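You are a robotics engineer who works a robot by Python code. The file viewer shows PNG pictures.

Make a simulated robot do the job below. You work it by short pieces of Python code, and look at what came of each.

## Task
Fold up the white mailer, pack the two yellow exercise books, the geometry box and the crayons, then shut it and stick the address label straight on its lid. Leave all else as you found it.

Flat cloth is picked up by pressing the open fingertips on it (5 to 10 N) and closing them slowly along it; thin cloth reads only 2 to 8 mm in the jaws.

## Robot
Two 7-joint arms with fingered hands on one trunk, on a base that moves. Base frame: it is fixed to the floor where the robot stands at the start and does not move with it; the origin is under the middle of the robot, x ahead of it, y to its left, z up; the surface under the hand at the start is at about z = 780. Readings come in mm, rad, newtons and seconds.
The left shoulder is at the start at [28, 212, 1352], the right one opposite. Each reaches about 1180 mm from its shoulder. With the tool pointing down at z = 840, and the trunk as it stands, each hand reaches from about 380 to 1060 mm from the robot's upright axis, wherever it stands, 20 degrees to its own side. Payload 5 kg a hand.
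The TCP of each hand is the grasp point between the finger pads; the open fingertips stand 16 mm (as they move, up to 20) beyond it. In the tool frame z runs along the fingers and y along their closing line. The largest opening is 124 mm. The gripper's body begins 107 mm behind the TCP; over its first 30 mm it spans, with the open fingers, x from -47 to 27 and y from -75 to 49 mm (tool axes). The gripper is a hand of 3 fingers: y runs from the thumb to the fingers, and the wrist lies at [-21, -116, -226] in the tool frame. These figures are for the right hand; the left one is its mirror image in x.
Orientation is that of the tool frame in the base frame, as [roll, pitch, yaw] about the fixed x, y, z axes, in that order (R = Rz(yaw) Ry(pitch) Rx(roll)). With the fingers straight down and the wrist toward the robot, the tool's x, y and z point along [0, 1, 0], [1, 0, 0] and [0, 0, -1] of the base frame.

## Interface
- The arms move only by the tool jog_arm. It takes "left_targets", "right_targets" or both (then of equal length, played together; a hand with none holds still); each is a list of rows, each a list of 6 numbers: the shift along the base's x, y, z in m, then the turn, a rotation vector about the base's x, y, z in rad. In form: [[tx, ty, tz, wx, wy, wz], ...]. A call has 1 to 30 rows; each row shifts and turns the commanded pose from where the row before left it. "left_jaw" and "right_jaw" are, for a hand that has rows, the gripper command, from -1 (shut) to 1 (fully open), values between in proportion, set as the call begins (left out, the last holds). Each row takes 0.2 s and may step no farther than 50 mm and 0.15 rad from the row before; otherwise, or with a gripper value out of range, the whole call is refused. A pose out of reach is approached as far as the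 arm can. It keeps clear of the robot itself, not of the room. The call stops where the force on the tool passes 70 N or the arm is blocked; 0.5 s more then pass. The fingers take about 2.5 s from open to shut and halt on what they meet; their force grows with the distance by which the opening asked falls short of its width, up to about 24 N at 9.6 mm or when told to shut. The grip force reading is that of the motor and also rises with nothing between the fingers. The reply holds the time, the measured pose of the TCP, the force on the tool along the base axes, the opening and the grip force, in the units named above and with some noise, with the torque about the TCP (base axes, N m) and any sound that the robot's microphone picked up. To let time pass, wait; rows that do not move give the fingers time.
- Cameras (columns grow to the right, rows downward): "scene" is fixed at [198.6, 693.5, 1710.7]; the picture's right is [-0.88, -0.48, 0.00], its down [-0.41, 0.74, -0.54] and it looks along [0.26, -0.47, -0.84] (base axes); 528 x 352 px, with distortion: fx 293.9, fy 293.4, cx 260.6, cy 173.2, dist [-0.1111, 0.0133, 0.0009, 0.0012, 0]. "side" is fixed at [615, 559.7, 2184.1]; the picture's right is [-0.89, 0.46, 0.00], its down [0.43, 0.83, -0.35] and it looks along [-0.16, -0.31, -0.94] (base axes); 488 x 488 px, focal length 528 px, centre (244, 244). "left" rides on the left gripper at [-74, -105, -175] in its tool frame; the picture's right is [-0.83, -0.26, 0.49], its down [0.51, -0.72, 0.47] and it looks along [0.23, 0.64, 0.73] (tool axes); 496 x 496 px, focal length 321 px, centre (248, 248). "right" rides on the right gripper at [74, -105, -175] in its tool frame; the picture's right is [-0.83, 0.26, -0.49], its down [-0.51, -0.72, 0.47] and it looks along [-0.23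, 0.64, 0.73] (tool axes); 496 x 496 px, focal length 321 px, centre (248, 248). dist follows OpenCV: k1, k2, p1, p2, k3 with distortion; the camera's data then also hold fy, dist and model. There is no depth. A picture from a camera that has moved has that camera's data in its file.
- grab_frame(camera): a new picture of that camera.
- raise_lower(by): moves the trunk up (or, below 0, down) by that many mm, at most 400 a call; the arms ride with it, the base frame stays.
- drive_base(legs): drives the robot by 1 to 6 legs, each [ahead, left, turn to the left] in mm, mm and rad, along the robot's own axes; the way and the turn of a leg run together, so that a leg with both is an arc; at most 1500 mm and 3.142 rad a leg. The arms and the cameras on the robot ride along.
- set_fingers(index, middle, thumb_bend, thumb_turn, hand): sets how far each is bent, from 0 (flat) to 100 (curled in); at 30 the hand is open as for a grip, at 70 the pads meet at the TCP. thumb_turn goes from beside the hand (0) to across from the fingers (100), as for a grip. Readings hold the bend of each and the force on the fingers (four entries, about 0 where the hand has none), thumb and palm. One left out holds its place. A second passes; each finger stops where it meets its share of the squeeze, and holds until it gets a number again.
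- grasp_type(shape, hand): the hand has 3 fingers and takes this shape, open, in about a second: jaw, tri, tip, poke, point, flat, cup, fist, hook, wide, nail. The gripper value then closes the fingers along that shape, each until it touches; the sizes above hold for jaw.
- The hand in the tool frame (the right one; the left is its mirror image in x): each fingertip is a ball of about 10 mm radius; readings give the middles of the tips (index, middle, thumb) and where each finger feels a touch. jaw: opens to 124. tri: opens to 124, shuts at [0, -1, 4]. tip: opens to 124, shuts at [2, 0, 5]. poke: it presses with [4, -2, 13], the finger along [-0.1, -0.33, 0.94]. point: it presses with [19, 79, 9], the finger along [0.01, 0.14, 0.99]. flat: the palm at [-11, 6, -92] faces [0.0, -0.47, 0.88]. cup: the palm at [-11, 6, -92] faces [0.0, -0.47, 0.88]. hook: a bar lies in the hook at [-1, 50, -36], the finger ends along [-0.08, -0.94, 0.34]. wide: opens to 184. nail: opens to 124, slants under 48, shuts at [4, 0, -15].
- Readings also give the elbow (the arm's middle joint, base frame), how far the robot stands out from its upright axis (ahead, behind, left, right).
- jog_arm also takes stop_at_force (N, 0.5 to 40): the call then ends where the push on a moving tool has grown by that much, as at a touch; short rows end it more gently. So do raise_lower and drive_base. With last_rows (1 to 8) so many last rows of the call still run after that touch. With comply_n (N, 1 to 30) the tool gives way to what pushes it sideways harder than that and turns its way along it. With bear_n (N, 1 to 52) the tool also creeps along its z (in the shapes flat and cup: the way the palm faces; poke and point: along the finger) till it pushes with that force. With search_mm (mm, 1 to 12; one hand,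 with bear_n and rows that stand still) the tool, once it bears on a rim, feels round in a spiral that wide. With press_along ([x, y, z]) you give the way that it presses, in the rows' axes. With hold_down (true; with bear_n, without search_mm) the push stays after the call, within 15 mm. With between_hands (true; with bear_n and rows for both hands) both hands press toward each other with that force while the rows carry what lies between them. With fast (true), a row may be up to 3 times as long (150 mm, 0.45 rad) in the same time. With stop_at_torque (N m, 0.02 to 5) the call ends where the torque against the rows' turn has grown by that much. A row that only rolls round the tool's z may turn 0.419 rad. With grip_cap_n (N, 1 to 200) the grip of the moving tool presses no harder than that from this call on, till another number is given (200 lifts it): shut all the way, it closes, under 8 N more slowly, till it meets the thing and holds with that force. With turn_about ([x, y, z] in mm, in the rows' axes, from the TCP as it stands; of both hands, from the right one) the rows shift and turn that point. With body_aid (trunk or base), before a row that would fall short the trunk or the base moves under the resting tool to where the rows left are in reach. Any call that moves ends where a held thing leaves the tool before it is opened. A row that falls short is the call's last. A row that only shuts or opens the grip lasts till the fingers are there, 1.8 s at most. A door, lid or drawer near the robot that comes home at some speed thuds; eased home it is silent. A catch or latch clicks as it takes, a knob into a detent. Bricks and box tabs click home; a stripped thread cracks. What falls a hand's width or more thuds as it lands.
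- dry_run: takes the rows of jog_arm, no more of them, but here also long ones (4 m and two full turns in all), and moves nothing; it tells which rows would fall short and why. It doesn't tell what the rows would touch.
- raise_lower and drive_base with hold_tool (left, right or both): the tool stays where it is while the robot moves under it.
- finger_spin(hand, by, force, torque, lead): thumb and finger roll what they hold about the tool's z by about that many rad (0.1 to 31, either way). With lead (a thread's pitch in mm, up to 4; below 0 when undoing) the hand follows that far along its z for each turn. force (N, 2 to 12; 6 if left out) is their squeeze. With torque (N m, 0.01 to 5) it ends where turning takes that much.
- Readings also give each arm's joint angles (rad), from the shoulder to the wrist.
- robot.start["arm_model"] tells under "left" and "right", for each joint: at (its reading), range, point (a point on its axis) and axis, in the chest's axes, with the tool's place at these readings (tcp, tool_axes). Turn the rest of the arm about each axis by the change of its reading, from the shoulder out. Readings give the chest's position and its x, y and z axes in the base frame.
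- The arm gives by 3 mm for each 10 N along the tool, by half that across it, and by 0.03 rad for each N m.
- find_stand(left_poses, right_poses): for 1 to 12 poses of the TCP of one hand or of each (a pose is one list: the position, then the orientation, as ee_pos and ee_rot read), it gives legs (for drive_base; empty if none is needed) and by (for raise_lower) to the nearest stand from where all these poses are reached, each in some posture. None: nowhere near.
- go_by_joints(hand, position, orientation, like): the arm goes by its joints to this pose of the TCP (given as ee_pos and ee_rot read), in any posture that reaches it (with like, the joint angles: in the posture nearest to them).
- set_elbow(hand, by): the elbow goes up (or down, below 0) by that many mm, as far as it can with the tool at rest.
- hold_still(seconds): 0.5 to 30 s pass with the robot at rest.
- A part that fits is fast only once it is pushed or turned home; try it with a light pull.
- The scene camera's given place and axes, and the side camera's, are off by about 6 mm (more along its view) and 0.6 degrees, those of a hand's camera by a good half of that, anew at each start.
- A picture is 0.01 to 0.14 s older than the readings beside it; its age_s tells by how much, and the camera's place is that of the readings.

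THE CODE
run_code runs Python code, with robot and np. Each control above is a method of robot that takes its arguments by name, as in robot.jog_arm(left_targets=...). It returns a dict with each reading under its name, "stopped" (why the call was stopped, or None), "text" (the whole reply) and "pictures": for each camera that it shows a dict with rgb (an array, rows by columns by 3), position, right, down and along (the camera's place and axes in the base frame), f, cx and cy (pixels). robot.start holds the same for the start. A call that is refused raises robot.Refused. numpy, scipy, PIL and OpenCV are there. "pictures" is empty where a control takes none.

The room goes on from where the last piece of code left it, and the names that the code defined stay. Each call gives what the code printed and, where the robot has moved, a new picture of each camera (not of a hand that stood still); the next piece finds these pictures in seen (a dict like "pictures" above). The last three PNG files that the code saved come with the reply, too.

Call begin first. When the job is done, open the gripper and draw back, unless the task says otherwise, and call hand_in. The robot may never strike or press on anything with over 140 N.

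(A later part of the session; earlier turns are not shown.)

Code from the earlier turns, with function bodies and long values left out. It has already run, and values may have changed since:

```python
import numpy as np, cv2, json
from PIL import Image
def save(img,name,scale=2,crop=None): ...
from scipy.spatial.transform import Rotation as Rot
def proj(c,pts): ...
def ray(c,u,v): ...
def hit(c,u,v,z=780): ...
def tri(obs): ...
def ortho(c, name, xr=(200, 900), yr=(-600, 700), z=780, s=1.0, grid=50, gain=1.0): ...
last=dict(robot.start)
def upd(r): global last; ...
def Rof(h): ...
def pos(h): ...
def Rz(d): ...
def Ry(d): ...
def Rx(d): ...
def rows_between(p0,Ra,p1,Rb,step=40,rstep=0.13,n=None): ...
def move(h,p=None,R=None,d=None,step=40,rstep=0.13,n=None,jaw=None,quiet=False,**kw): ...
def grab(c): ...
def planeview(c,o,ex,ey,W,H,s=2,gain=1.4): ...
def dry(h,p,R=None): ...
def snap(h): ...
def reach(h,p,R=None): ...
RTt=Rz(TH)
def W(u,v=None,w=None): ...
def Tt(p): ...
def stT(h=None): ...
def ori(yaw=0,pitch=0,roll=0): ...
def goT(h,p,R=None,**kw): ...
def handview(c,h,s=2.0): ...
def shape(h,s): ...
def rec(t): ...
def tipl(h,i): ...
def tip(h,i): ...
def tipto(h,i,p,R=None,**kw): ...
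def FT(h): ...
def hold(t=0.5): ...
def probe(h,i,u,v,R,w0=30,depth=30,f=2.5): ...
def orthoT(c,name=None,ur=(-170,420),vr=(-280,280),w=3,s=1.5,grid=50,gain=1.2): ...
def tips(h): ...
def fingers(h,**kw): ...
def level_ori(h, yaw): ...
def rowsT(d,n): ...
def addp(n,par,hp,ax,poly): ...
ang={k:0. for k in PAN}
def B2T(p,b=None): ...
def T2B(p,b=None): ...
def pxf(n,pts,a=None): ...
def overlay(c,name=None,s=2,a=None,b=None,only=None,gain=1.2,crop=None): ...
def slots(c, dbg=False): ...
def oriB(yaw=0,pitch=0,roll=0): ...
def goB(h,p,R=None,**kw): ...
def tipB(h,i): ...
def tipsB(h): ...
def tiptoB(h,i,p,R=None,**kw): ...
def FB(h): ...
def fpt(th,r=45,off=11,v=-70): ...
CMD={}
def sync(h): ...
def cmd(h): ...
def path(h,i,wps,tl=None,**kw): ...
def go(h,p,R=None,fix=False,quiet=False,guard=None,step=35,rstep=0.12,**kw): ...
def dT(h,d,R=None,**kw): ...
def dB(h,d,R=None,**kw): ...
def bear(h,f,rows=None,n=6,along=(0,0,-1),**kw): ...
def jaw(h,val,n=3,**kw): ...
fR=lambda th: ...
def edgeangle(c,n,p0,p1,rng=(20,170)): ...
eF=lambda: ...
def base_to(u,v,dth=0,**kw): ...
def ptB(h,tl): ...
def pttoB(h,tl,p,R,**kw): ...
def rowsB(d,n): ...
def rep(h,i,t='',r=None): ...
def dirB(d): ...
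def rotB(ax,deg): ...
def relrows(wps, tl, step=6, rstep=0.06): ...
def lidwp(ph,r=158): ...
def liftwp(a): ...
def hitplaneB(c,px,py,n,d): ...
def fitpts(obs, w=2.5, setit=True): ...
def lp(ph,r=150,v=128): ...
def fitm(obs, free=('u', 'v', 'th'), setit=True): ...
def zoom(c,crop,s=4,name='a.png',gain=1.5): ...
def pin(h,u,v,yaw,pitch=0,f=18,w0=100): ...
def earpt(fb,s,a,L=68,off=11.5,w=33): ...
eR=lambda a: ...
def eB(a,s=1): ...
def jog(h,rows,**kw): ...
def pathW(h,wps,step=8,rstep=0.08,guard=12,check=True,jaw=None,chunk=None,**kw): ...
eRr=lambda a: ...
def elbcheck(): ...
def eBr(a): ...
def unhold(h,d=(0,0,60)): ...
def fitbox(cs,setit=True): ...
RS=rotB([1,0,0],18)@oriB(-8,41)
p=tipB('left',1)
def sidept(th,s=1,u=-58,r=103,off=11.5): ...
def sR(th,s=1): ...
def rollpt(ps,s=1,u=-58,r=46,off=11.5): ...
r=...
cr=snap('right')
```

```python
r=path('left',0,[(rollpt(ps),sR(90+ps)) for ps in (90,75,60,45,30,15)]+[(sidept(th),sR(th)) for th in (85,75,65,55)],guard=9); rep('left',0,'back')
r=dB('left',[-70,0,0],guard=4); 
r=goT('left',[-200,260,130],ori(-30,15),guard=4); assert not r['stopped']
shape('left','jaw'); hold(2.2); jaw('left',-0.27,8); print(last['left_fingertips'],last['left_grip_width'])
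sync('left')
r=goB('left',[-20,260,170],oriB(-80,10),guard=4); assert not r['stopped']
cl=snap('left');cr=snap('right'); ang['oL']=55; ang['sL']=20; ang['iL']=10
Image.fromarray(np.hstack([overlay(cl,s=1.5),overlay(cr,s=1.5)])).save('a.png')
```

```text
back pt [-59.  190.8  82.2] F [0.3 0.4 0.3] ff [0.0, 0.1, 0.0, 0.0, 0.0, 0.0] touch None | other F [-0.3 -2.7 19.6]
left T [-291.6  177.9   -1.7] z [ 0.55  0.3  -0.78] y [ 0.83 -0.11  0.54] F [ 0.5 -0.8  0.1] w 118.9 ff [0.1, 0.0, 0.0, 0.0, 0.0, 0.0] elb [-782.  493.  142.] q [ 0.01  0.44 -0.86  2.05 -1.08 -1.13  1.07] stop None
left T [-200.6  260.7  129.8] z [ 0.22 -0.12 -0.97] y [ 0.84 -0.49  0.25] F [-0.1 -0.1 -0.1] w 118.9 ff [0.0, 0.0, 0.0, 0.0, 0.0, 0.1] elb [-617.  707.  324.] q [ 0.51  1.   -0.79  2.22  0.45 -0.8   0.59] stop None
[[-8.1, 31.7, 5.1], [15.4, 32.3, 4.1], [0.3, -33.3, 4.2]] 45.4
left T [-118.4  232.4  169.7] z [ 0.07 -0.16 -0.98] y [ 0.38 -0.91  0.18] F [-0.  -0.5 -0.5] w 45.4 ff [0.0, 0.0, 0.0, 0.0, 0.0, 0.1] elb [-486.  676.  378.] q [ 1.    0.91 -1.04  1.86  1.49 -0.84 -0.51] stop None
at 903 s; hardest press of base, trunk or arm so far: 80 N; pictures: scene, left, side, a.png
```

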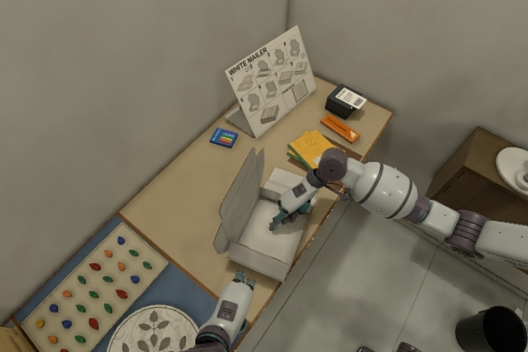

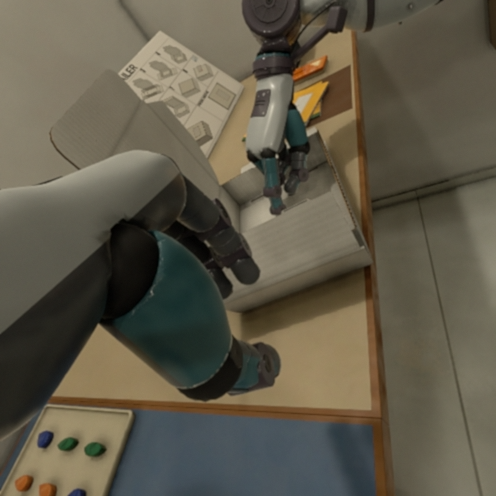

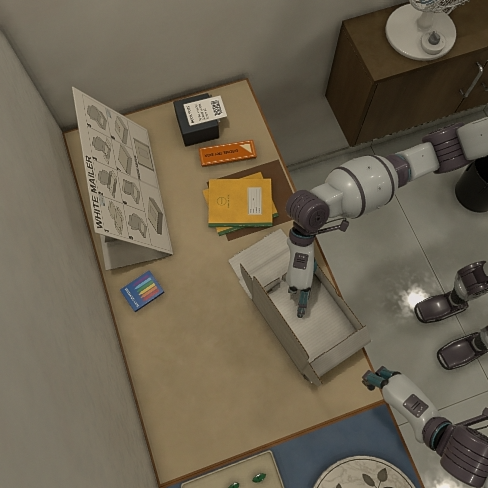

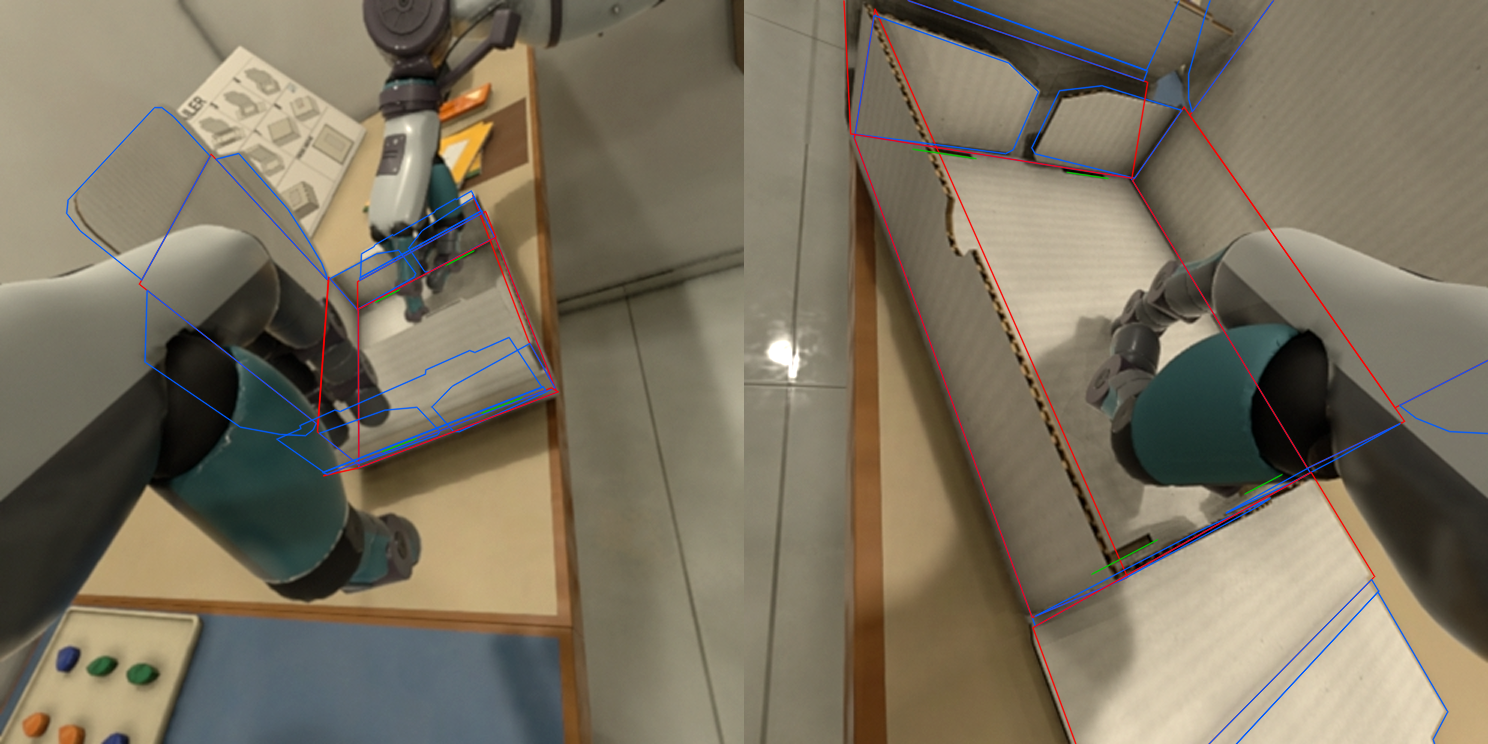

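```python
ang['sL']=40
fitm([(cl,497/1.5,287/1.5,'iL',(-89,252)),(cl,543/1.5,368/1.5,'iL',(-91,192)),(cr,(1231-744)/1.5,30/1.5,'iL',(89,252)),(cr,(1145-744)/1.5,80/1.5,'oL',(96,185.5))],('oL','iL'))
for n,q in(('oL',185.5),('iL',192),('iL',252)): print(pxf(n,[0,q,1.5]).round(1))
Image.fromarray(np.hstack([overlay(cl,s=3,crop=(200,150,400,330),only=['oL','iL','base']),overlay(cr,s=3,crop=(150,0,400,180),only=['oL','iL','base'])])).save('a.png')
```

```text
fit {'oL': 63.0, 'iL': 21.7} res [-1.4  4.3 -5.5  2.2 -1.8  0.4  7.   1.7]
[  0.  150.8  58.1]
[  0.  149.4  64.4]
[  0.  115.2 113.7]
at 903 s; hardest press of base, trunk or arm so far: 80 N; pictures: a.png
```

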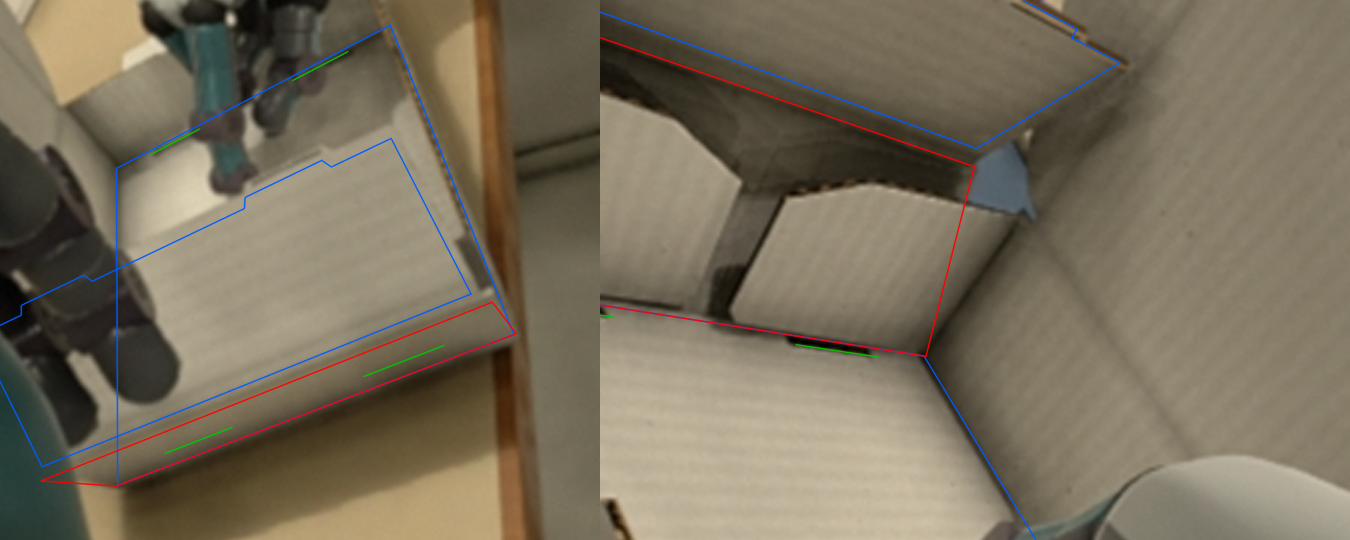

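```python
r=upd(robot.set_elbow(hand='left',by=-90)); hold(0.5); sync('left')
def fmean(h): return (tipl(h,0)+tipl(h,1))/2
FM=fmean('left'); U=-10
RJ=lambda p,s=1: oriB(-90*s,p)
r=path('left',None,[([U,165,135],RJ(16)),([U,148,113],RJ(16))],tl=FM,guard=4,step=15); hold(0.5); stT('left'); assert not r['stopped']
def rep2(h,t=''):
    o='left' if h=='right' else 'right'
    print(t,'fing',((tipB(h,0)+tipB(h,1))/2).round(1),'thumb',tipB(h,2).round(1),'F',FB(h).round(1),'w',last[h+'_grip_width'],'ff',last[h+'_finger forces'],'| other F',FB(o).round(1))
for wp in ([[U,133,109],[U,115,108]],[[U,98,105],[U,83,98]],[rollpt(72,u=U,r=44),rollpt(82,u=U,r=44)],[rollpt(92,u=U,r=44),rollpt(102,u=U,r=44)]):
    r=path('left',None,[(p,RJ(16)) for p in wp],tl=FM,guard=9); rep2('left'); assert not r['stopped']
cr=snap('right'); ang['oL']=90; ang['sL']=75; ang['iL']=27; overlay(cr,'a.png',only=['oL','iL','base'])
```

```text
left T [-93.8 157.2 106.6] z [ 0.06 -0.27 -0.96] y [ 0.22 -0.94  0.28] F [ 0.2 -0.5  0.4] w 45.2 ff [0.0, 0.0, 0.0, 0.0, 0.0, 0.0] elb [-479.  568.  258.] q [ 0.78  0.6  -0.74  1.64  1.48 -1.03 -0.86] stop None
 fing [-10.1 113.8 108.9] thumb [-13.3 177.2  91.1] F [ 0.3  1.  -0.1] w 45.5 ff [0.6, 0.0, 0.0, 0.0, 0.0, 0.1] | other F [ 0.7  0.4 17.9]
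 fing [-10.2  83.5  96.9] thumb [-13.2 146.9  78.9] F [-0.2  0.6 -0.2] w 46.0 ff [0.6, 0.0, 0.0, 0.1, 0.0, 0.0] | other F [-0.1 -1.  17.4]
 fing [-10.6  74.6  82.6] thumb [-12.9 137.9  64.7] F [0.5 1.2 0.5] w 44.4 ff [1.3, 0.0, 0.0, 0.0, 0.0, 0.1] | other F [ 0.5 -0.7 18.8]
 fing [-8.9 71.5 68.2] thumb [-11.4 134.1  50.8] F [-1.   1.1  2.2] w 44.2 ff [0.1, 1.9, 0.0, 0.1, 0.3, 0.0] | other F [ 1.5 -0.4 18.3]
at 915 s; hardest press of base, trunk or arm so far: 80 N; pictures: scene, left, side, a.png
```

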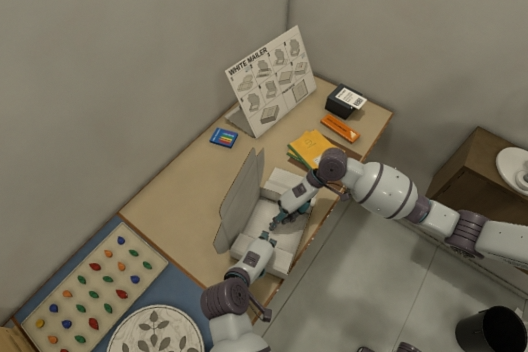

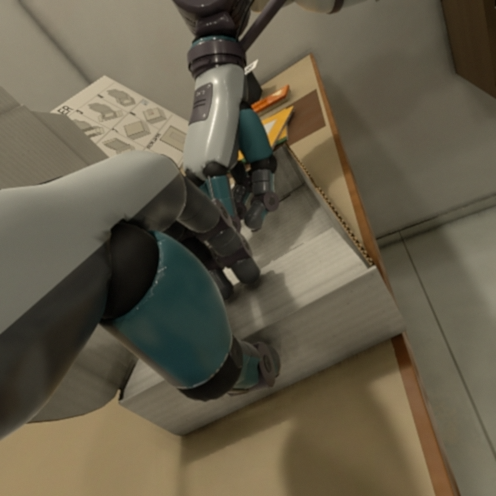

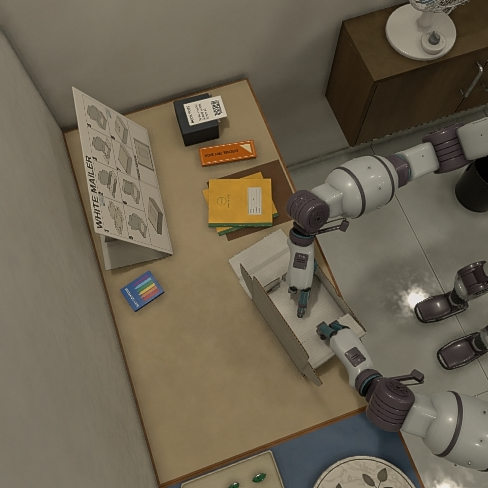

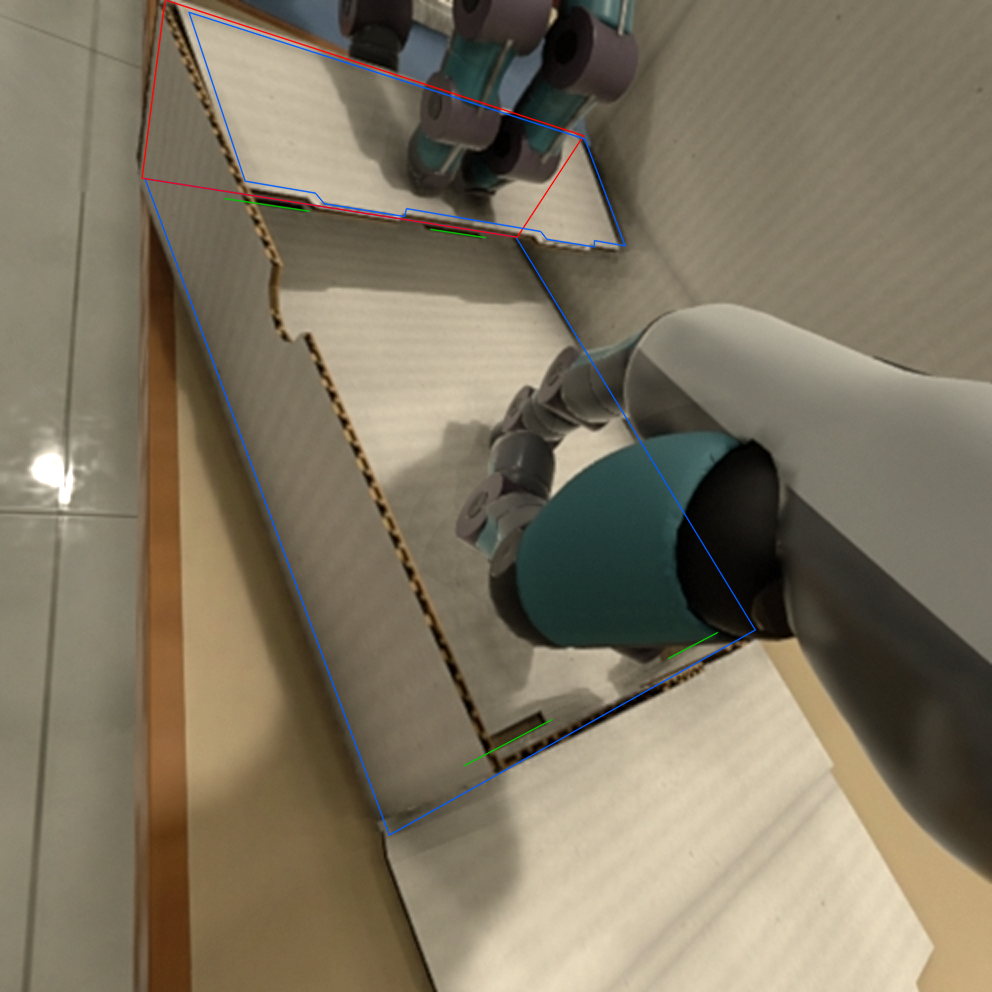

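```python
def rollsteps(h,s,U,steps):
    for ps,wt,p,op in steps:
        R=RJ(p,s); tl=np.array([0,-(op/2+10.5),4.2])
        r=path(h,None,[([U,s*133.5,wt],R)],tl=tl,guard=14,step=3,jaw=op/62-1); rep2(h,ps)
        if r['stopped']: return r
    return r
r=rollsteps('left',1,U-2,[(112,45,14,45),(122,40,12,45),(132,35,9.5,41),(141,31,7,36),(150,28,5,31),(157,26,3.5,26),(164,24,2,21)])
cr=snap('right'); ang['sL']=90; ang['iL']=74; overlay(cr,'a.png',only=['oL','iL','base'],s=3,crop=(40,0,380,250))
```

```text
112 fing [-8.5 70.6 61.3] thumb [-10.8 134.6  45.6] F [0.5 0.  2.8] w 45.0 ff [0.1, 2.1, 0.0, 0.1, 0.2, 0.0] | other F [ 0.8  0.6 17.7]
122 fing [-9.2 70.1 54.7] thumb [-12.  134.3  41.2] F [-0.1 -0.4  2. ] w 44.8 ff [0.0, 2.3, 0.0, 0.1, 0.1, 0.0] | other F [ 0.7 -0.3 18.5]
132 fing [-9.1 74.6 46.2] thumb [-12.1 133.2  36.5] F [-1.7  0.9  4.5] w 42.1 ff [1.5, 2.2, 0.0, 0.1, 3.0, 0.1] | other F [ 0.4 -0.3 17.8]
141 fing [-8.3 77.2 41.5] thumb [-12.8 132.4  35.8] F [-0.6  0.9  3.8] w 37.9 ff [2.9, 0.7, 0.1, 0.0, 1.7, 0.0] | other F [ 0.1 -0.7 17.5]
150 fing [-8.6 80.  34.8] thumb [-12.9 134.   31.4] F [ 0.9 -0.8  3.6] w 36.6 ff [3.2, 0.1, 0.1, 0.0, 0.3, 0.0] | other F [ 0.6 -0.8 18.6]
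157 fing [-9.6 85.2 30.3] thumb [-13.8 135.5  29.2] F [ 0.4 -2.8  4. ] w 34.8 ff [3.3, 0.2, 0.0, 0.0, 0.1, 0.0] | other F [ 1.1 -0.6 18.4]
164 fing [-9.1 88.4 26.2] thumb [-13.3 135.9  27.9] F [ 1.2 -1.9  2.6] w 31.4 ff [3.0, 0.4, 0.0, 0.1, 0.2, 0.0] | other F [-0.6  0.1 18.1]
at 922 s; hardest press of base, trunk or arm so far: 80 N; pictures: scene, left, side, a.png
```

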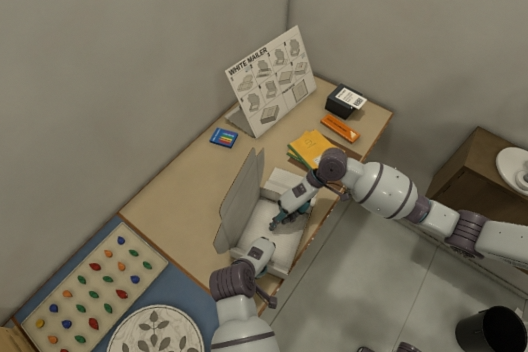

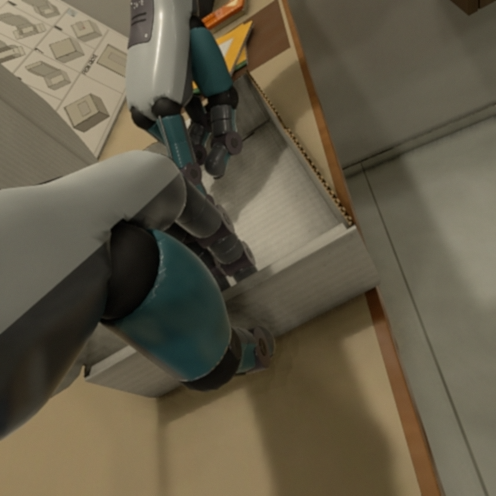

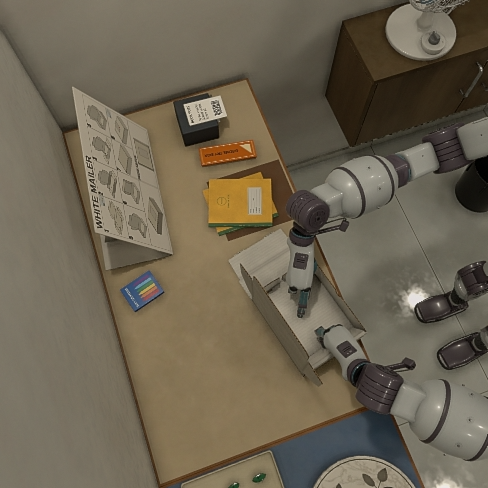

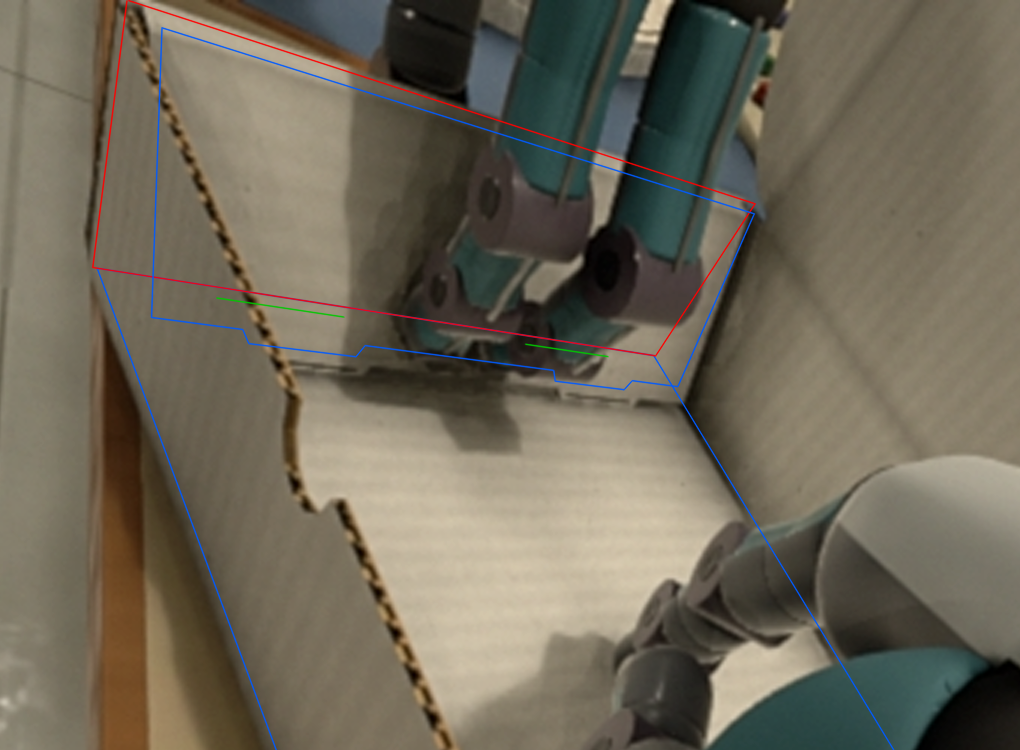

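```python
r=rollsteps('left',1,U-2,[(170,24,1,15),(175,24,0,10)])
r=jaw('left',-1,8); rep2('left','shut'); print(r['text'][-700:])
cr=snap('right'); ang['sL']=90; ang['iL']=90; overlay(cr,'a.png',only=['base'],s=3,crop=(40,0,380,250))
```

```text
170 fing [-9.5 92.1 27.3] thumb [-13.6 133.1  27.8] F [ 0.5 -5.4  2.6] w 26.2 ff [8.1, 2.6, 0.0, 0.0, 4.9, 0.0] | other F [ 0.9 -0.7 17.6]
175 fing [-8.5 94.6 25.1] thumb [-13.2 133.7  27.4] F [ 1.5 -8.6  2.5] w 25.0 ff [12.4, 5.6, 0.0, 0.1, 8.9, 0.1] | other F [ 1.  -0.4 17.6]
shut fing [-9.6 94.4 26. ] thumb [-12.4 132.1  27.1] F [ 1.1 -7.8  2.4] w 24.0 ff [15.9, 7.9, 0.1, 0.0, 15.1, 0.1] | other F [-0.2  2.  17.8]
8.0, 100.0, 100.0, 87.0]
right_finger forces: [17.7, 0.0, 0.0, 0.1, 0.0, 0.0]
right_fingertips: [[18.1, 78.6, -0.6], [-13.5, -8.7, -68.6], [22.7, 36.8, -33.0]]
right_touch: [[21.7, 82.7, 7.4], -, -]
right_joint angles: [0.52, 0.393, -0.195, 1.501, 0.962, -1.292, -0.855]
right_elbow: [-192.8, 159.4, 953.5]
left joints allow a turn about the tool's z of: [2.618, -2.967]
trunk travel left (down, up): [-546.0, 18.0]
robot x, y, heading: [-342.9, 565.3, -0.118]
stands out: [733.0, 260.0, 485.0, 474.0]
chest position: [-345.4, 567.8, 1367.5]
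chest axes: [[0.9759, -0.1111, -0.1877], [0.1131, 0.9936, 0.0002], [0.1865, -0.0215, 0.9822]]
hardest press of base, trunk or arm so far: 80 N
stops so far: 4
at 925 s; hardest press of base, trunk or arm so far: 80 N; pictures: scene, left, side, a.png
```

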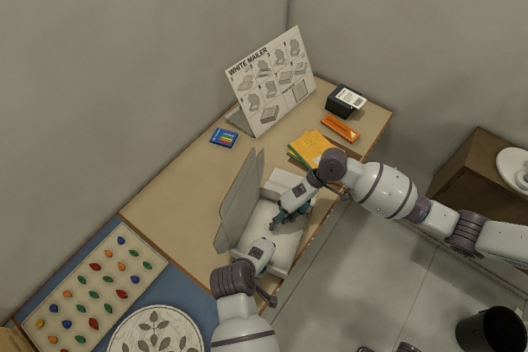

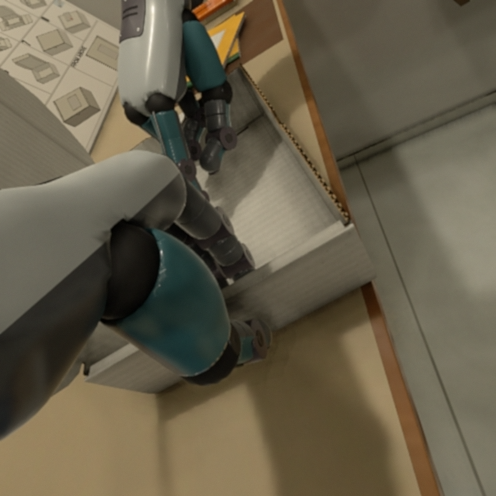

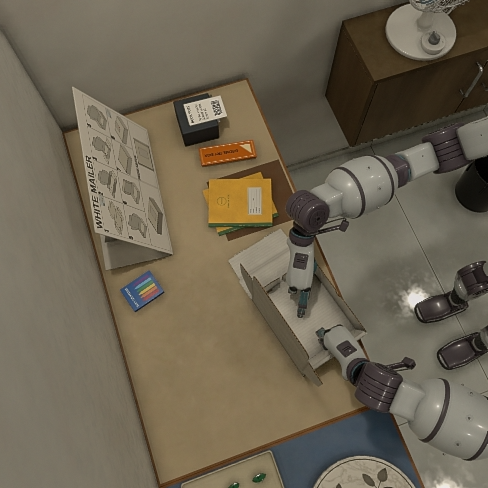

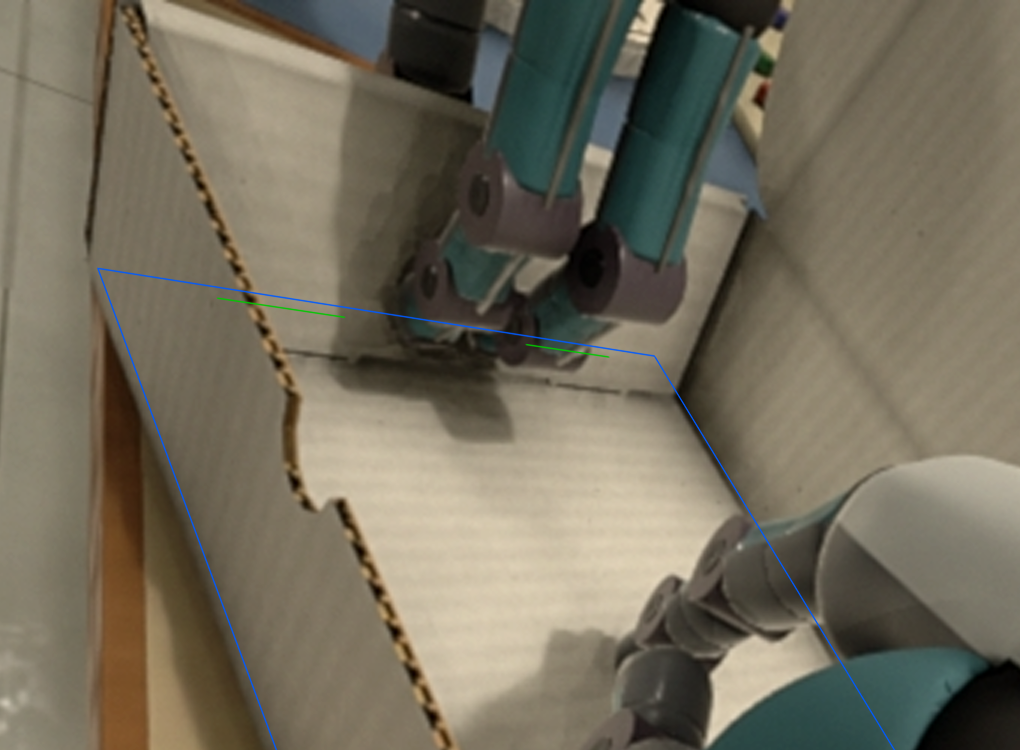

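```python
cl=snap('left');cr=snap('right')
a=zoom(cl,(290,190,390,290),6,None,1.6); b=zoom(cr,(40,0,140,100),6,None,1.6)
Image.fromarray(np.hstack([a,b])).save('a.png')
zoom(cr,(120,50,310,150),7,'b.png',1.8)
print(hitplaneB(cr,40+678/3,394/3,[0,0,1],3),hitplaneB(cr,40+290/3,352/3,[0,0,1],3))
print(last['left_touch'],[ptB('left',np.array(t)).round(1) for t in last['left_touch'] if t])
```

```text
[93.28689021 99.92934919  3.        ] [-53.70802533  97.41637083   3.        ]
[[-8.4, 16.0, 6.6], [14.9, 15.6, 6.5], [0.0, -7.6, 2.2]] [array([-21.2, 100.6,  23. ]), array([  2.1, 101. ,  23.1]), array([-12.8, 124.3,  27.2])]
at 925 s; hardest press of base, trunk or arm so far: 80 N; pictures: a.png, b.png
```

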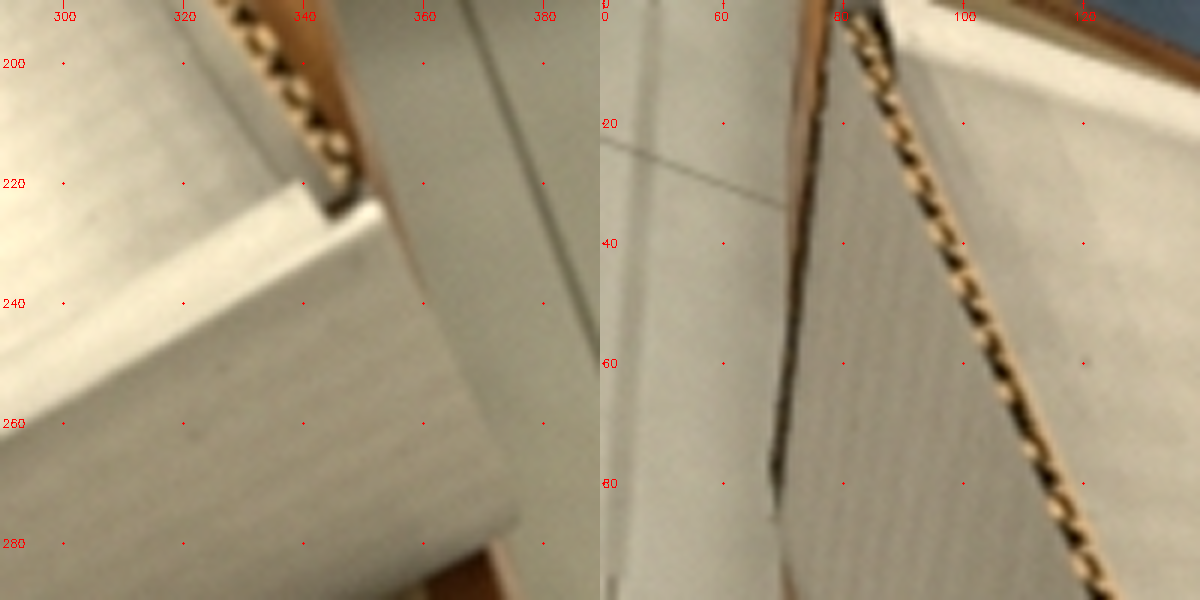

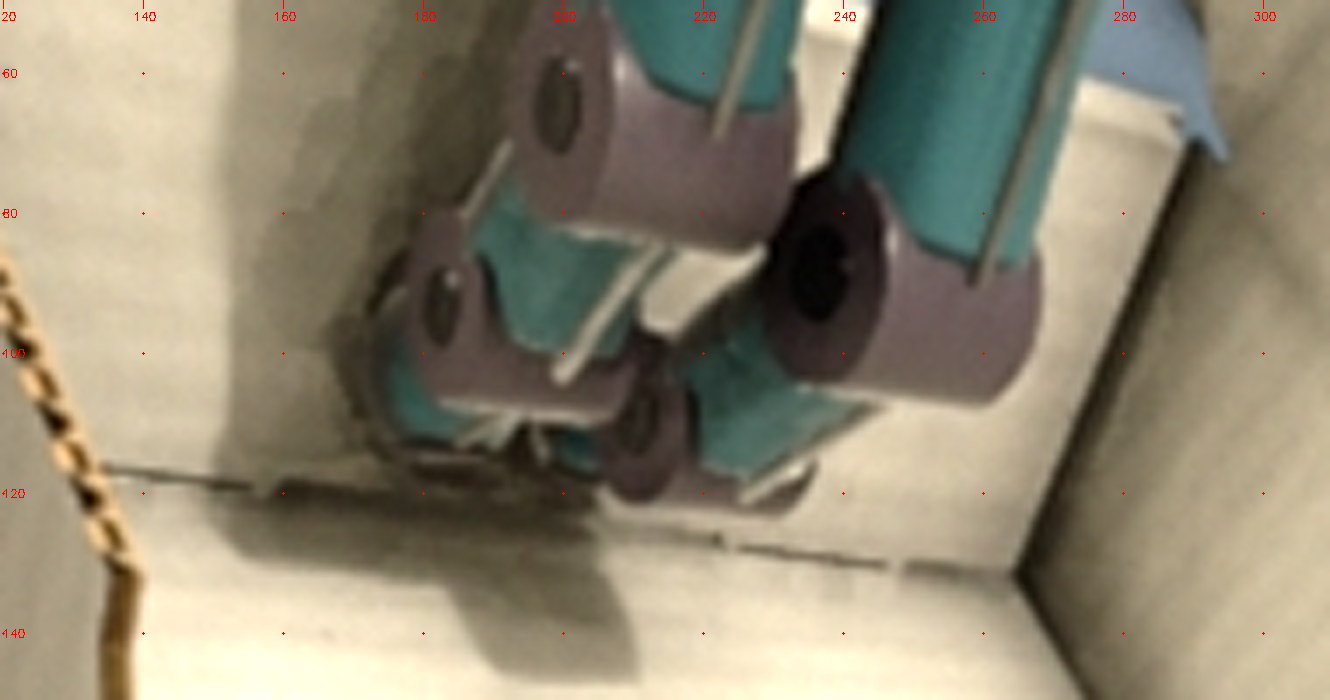

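```python
r=jaw('left',30/62-1,5); rep2('left','eased')
tl=np.array([0,-25,4.2])
r=path('left',None,[([U-2,133,17],RJ(0))],tl=tl,guard=8,step=3); rep2('left','low')
r=jaw('left',-1,8); rep2('left','shut'); hold(1); rep2('left','held'); print(last['left_grasp_force'])
cr=snap('right'); zoom(cr,(120,50,310,150),6,'b.png',1.8);
```

```text
eased fing [-7.5 91.9 25.8] thumb [-11.4 135.9  27.2] F [-0.8 -1.3  1.2] w 30.7 ff [0.9, 0.7, 0.0, 0.1, 0.1, 0.1] | other F [ 1.3 -0.2 18.1]
low fing [-8.8 87.  17.4] thumb [-12.6 133.9  18.5] F [-1.   2.6  3. ] w 31.0 ff [1.0, 0.3, 0.1, 0.0, 4.0, 0.0] | other F [-0.3 -0.3 16.9]
shut fing [-8.1 92.7 17.1] thumb [-11.2 131.8  17.5] F [-0.   7.8  0.8] w 25.8 ff [7.9, 4.1, 0.1, 0.1, 21.1, 0.1] | other F [-1.1 -0.9 16.7]
held fing [-8.2 92.9 16.9] thumb [-12.4 132.   17. ] F [0.1 7.8 0.9] w 25.6 ff [7.6, 3.6, 0.0, 0.1, 20.7, 0.0] | other F [ 1.6 -0.8 16.2]
24.0
at 933 s; hardest press of base, trunk or arm so far: 80 N; pictures: scene, left, side, b.png
```

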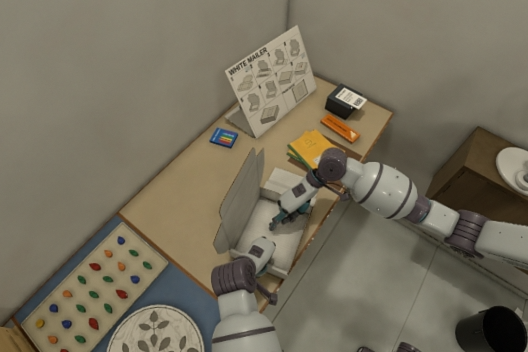

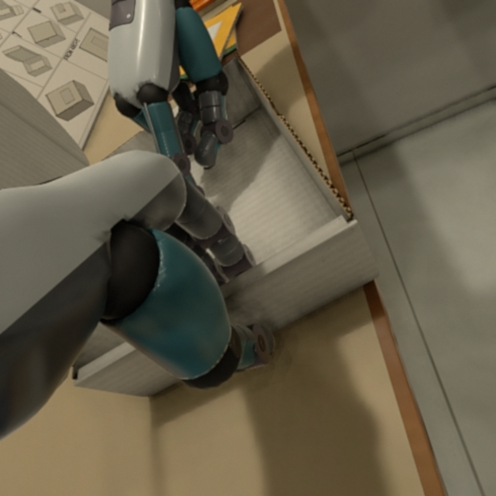

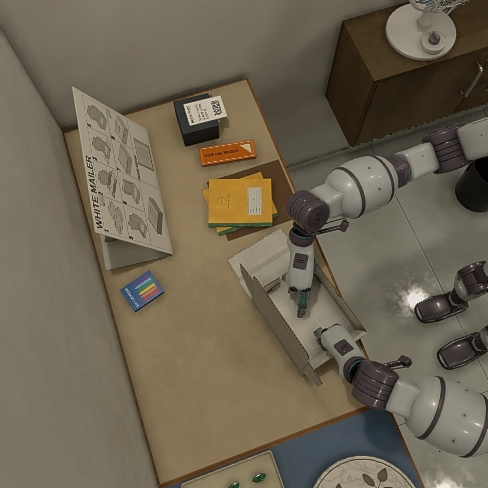

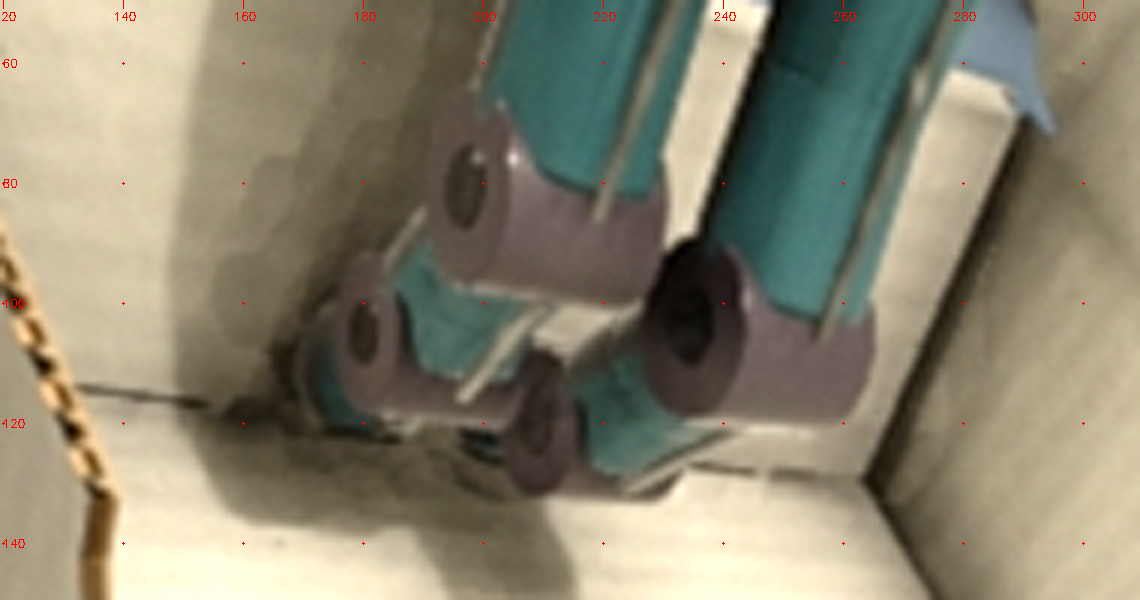

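```python
for k in range(5):
    r=pathW('left',[(cmd('left')[0]+RTt@dirB([0,2,0]),None)],guard=None,step=1,check=False,jaw=-1); hold(0.5); rep2('left',k)
    if last['left_grip_width']<13 or abs(FB('left')[1])>11: break
cr=snap('right'); zoom(cr,(120,50,310,150),6,'b.png',1.8);
```

```text
0 fing [-9.1 94.1 16.8] thumb [-12.1 132.1  17.6] F [0.9 6.9 2.2] w 24.2 ff [9.6, 4.8, 0.0, 0.1, 20.8, 0.0] | other F [-0.8 -0.7 18. ]
1 fing [-8.9 93.8 16.9] thumb [-12.2 131.4  18.6] F [0.7 3.8 2. ] w 24.4 ff [10.6, 5.3, 0.0, 0.0, 19.9, 0.0] | other F [-0.6 -0.6 18.1]
2 fing [-9.4 94.4 17.6] thumb [-12.6 132.   19.5] F [2.1 0.7 1.5] w 24.0 ff [11.3, 5.7, 0.1, 0.1, 17.1, 0.1] | other F [-0.8 -0.4 18.6]
3 fing [-9.8 97.  17.5] thumb [-11.9 132.5  18.8] F [ 1.8 -1.6  2.2] w 20.7 ff [12.9, 7.1, 0.0, 0.0, 17.2, 0.0] | other F [-0.   2.7 18.6]
4 fing [ -9.7 100.   17.4] thumb [-13.5 132.9  18.6] F [ 2.6 -4.1 -0.1] w 20.7 ff [12.6, 6.2, 0.0, 0.0, 15.3, 0.0] | other F [ 0.5  1.5 17.8]
at 940 s; hardest press of base, trunk or arm so far: 80 N; pictures: scene, left, side, b.png
```

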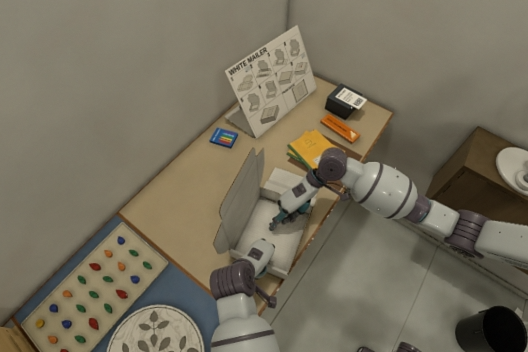

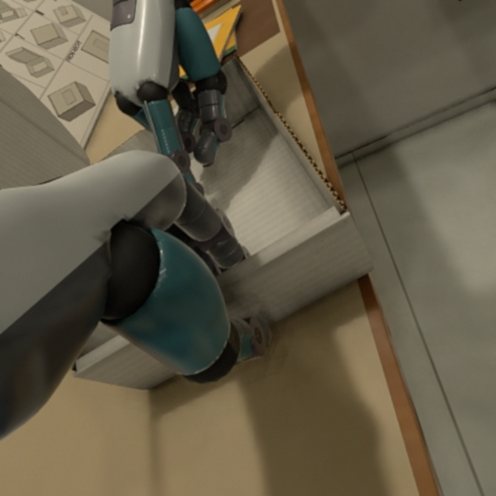

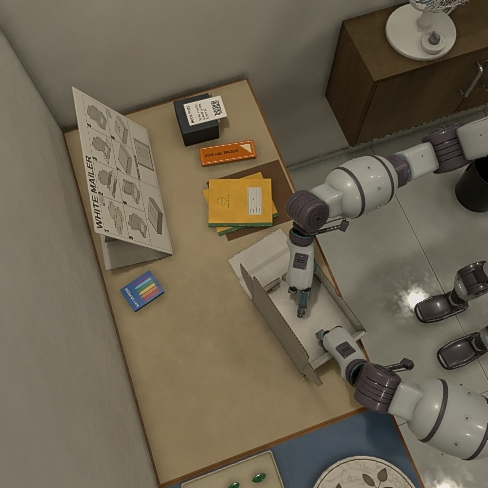

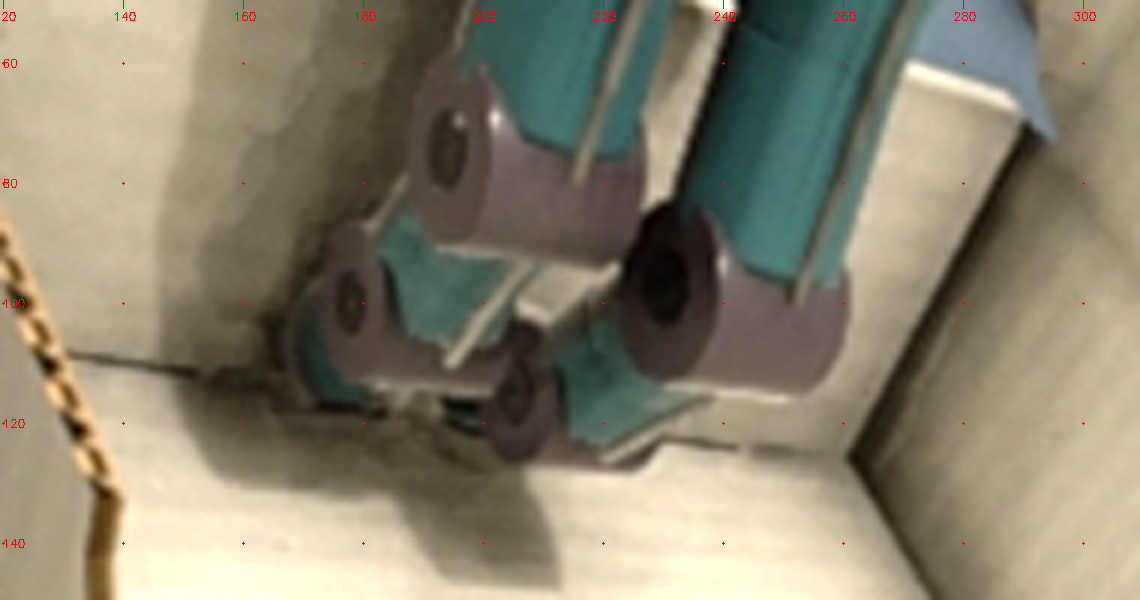

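```python
for k in range(5):
    r=pathW('left',[(cmd('left')[0]+RTt@dirB([0,2,0]),None)],guard=None,step=1,check=False,jaw=-1); r2=hold(0.7); rep2('left',k)
    if 'click' in r2['text']: print('CLICK in hold')
    if last['left_grip_width']<12 or abs(FB('left')[1])>11: break
cr=snap('right'); zoom(cr,(40,0,310,150),5,'b.png',1.8);
```

```text
0 fing [ -8.8 101.1  16.4] thumb [-11.7 133.1  17.2] F [ 2.4 -5.   0.3] w 20.4 ff [12.5, 6.2, 0.1, 0.0, 14.5, 0.1] | other F [-0.7  0.2 17.5]
1 fing [-10.  103.3  16.6] thumb [-13.5 134.   19.5] F [ 2.9 -5.7 -0.1] w 19.9 ff [12.3, 6.2, 0.0, 0.1, 12.6, 0.1] | other F [-0.6  0.9 17. ]
2 fing [ -8.8 105.4  16.6] thumb [-12.9 134.5  19.1] F [ 1.7 -5.8  0. ] w 19.5 ff [10.7, 6.5, 0.0, 0.0, 10.5, 0.0] | other F [-0.6  2.9 17.9]
3 fing [ -9.7 109.2  16.3] thumb [-13.9 133.2  20.2] F [ 1.3 -7.4  0.3] w 14.7 ff [12.0, 8.0, 0.0, 0.1, 12.6, 0.0] | other F [ 0.3  3.1 18. ]
4 fing [-10.  109.6  16. ] thumb [-13.8 133.9  19.8] F [  1.2 -11.4   0.6] w 15.6 ff [13.6, 9.0, 0.0, 0.1, 11.8, 0.1] | other F [-1.3  5.  17.9]
at 948 s; hardest press of base, trunk or arm so far: 80 N; pictures: scene, right, left, side, b.png
```

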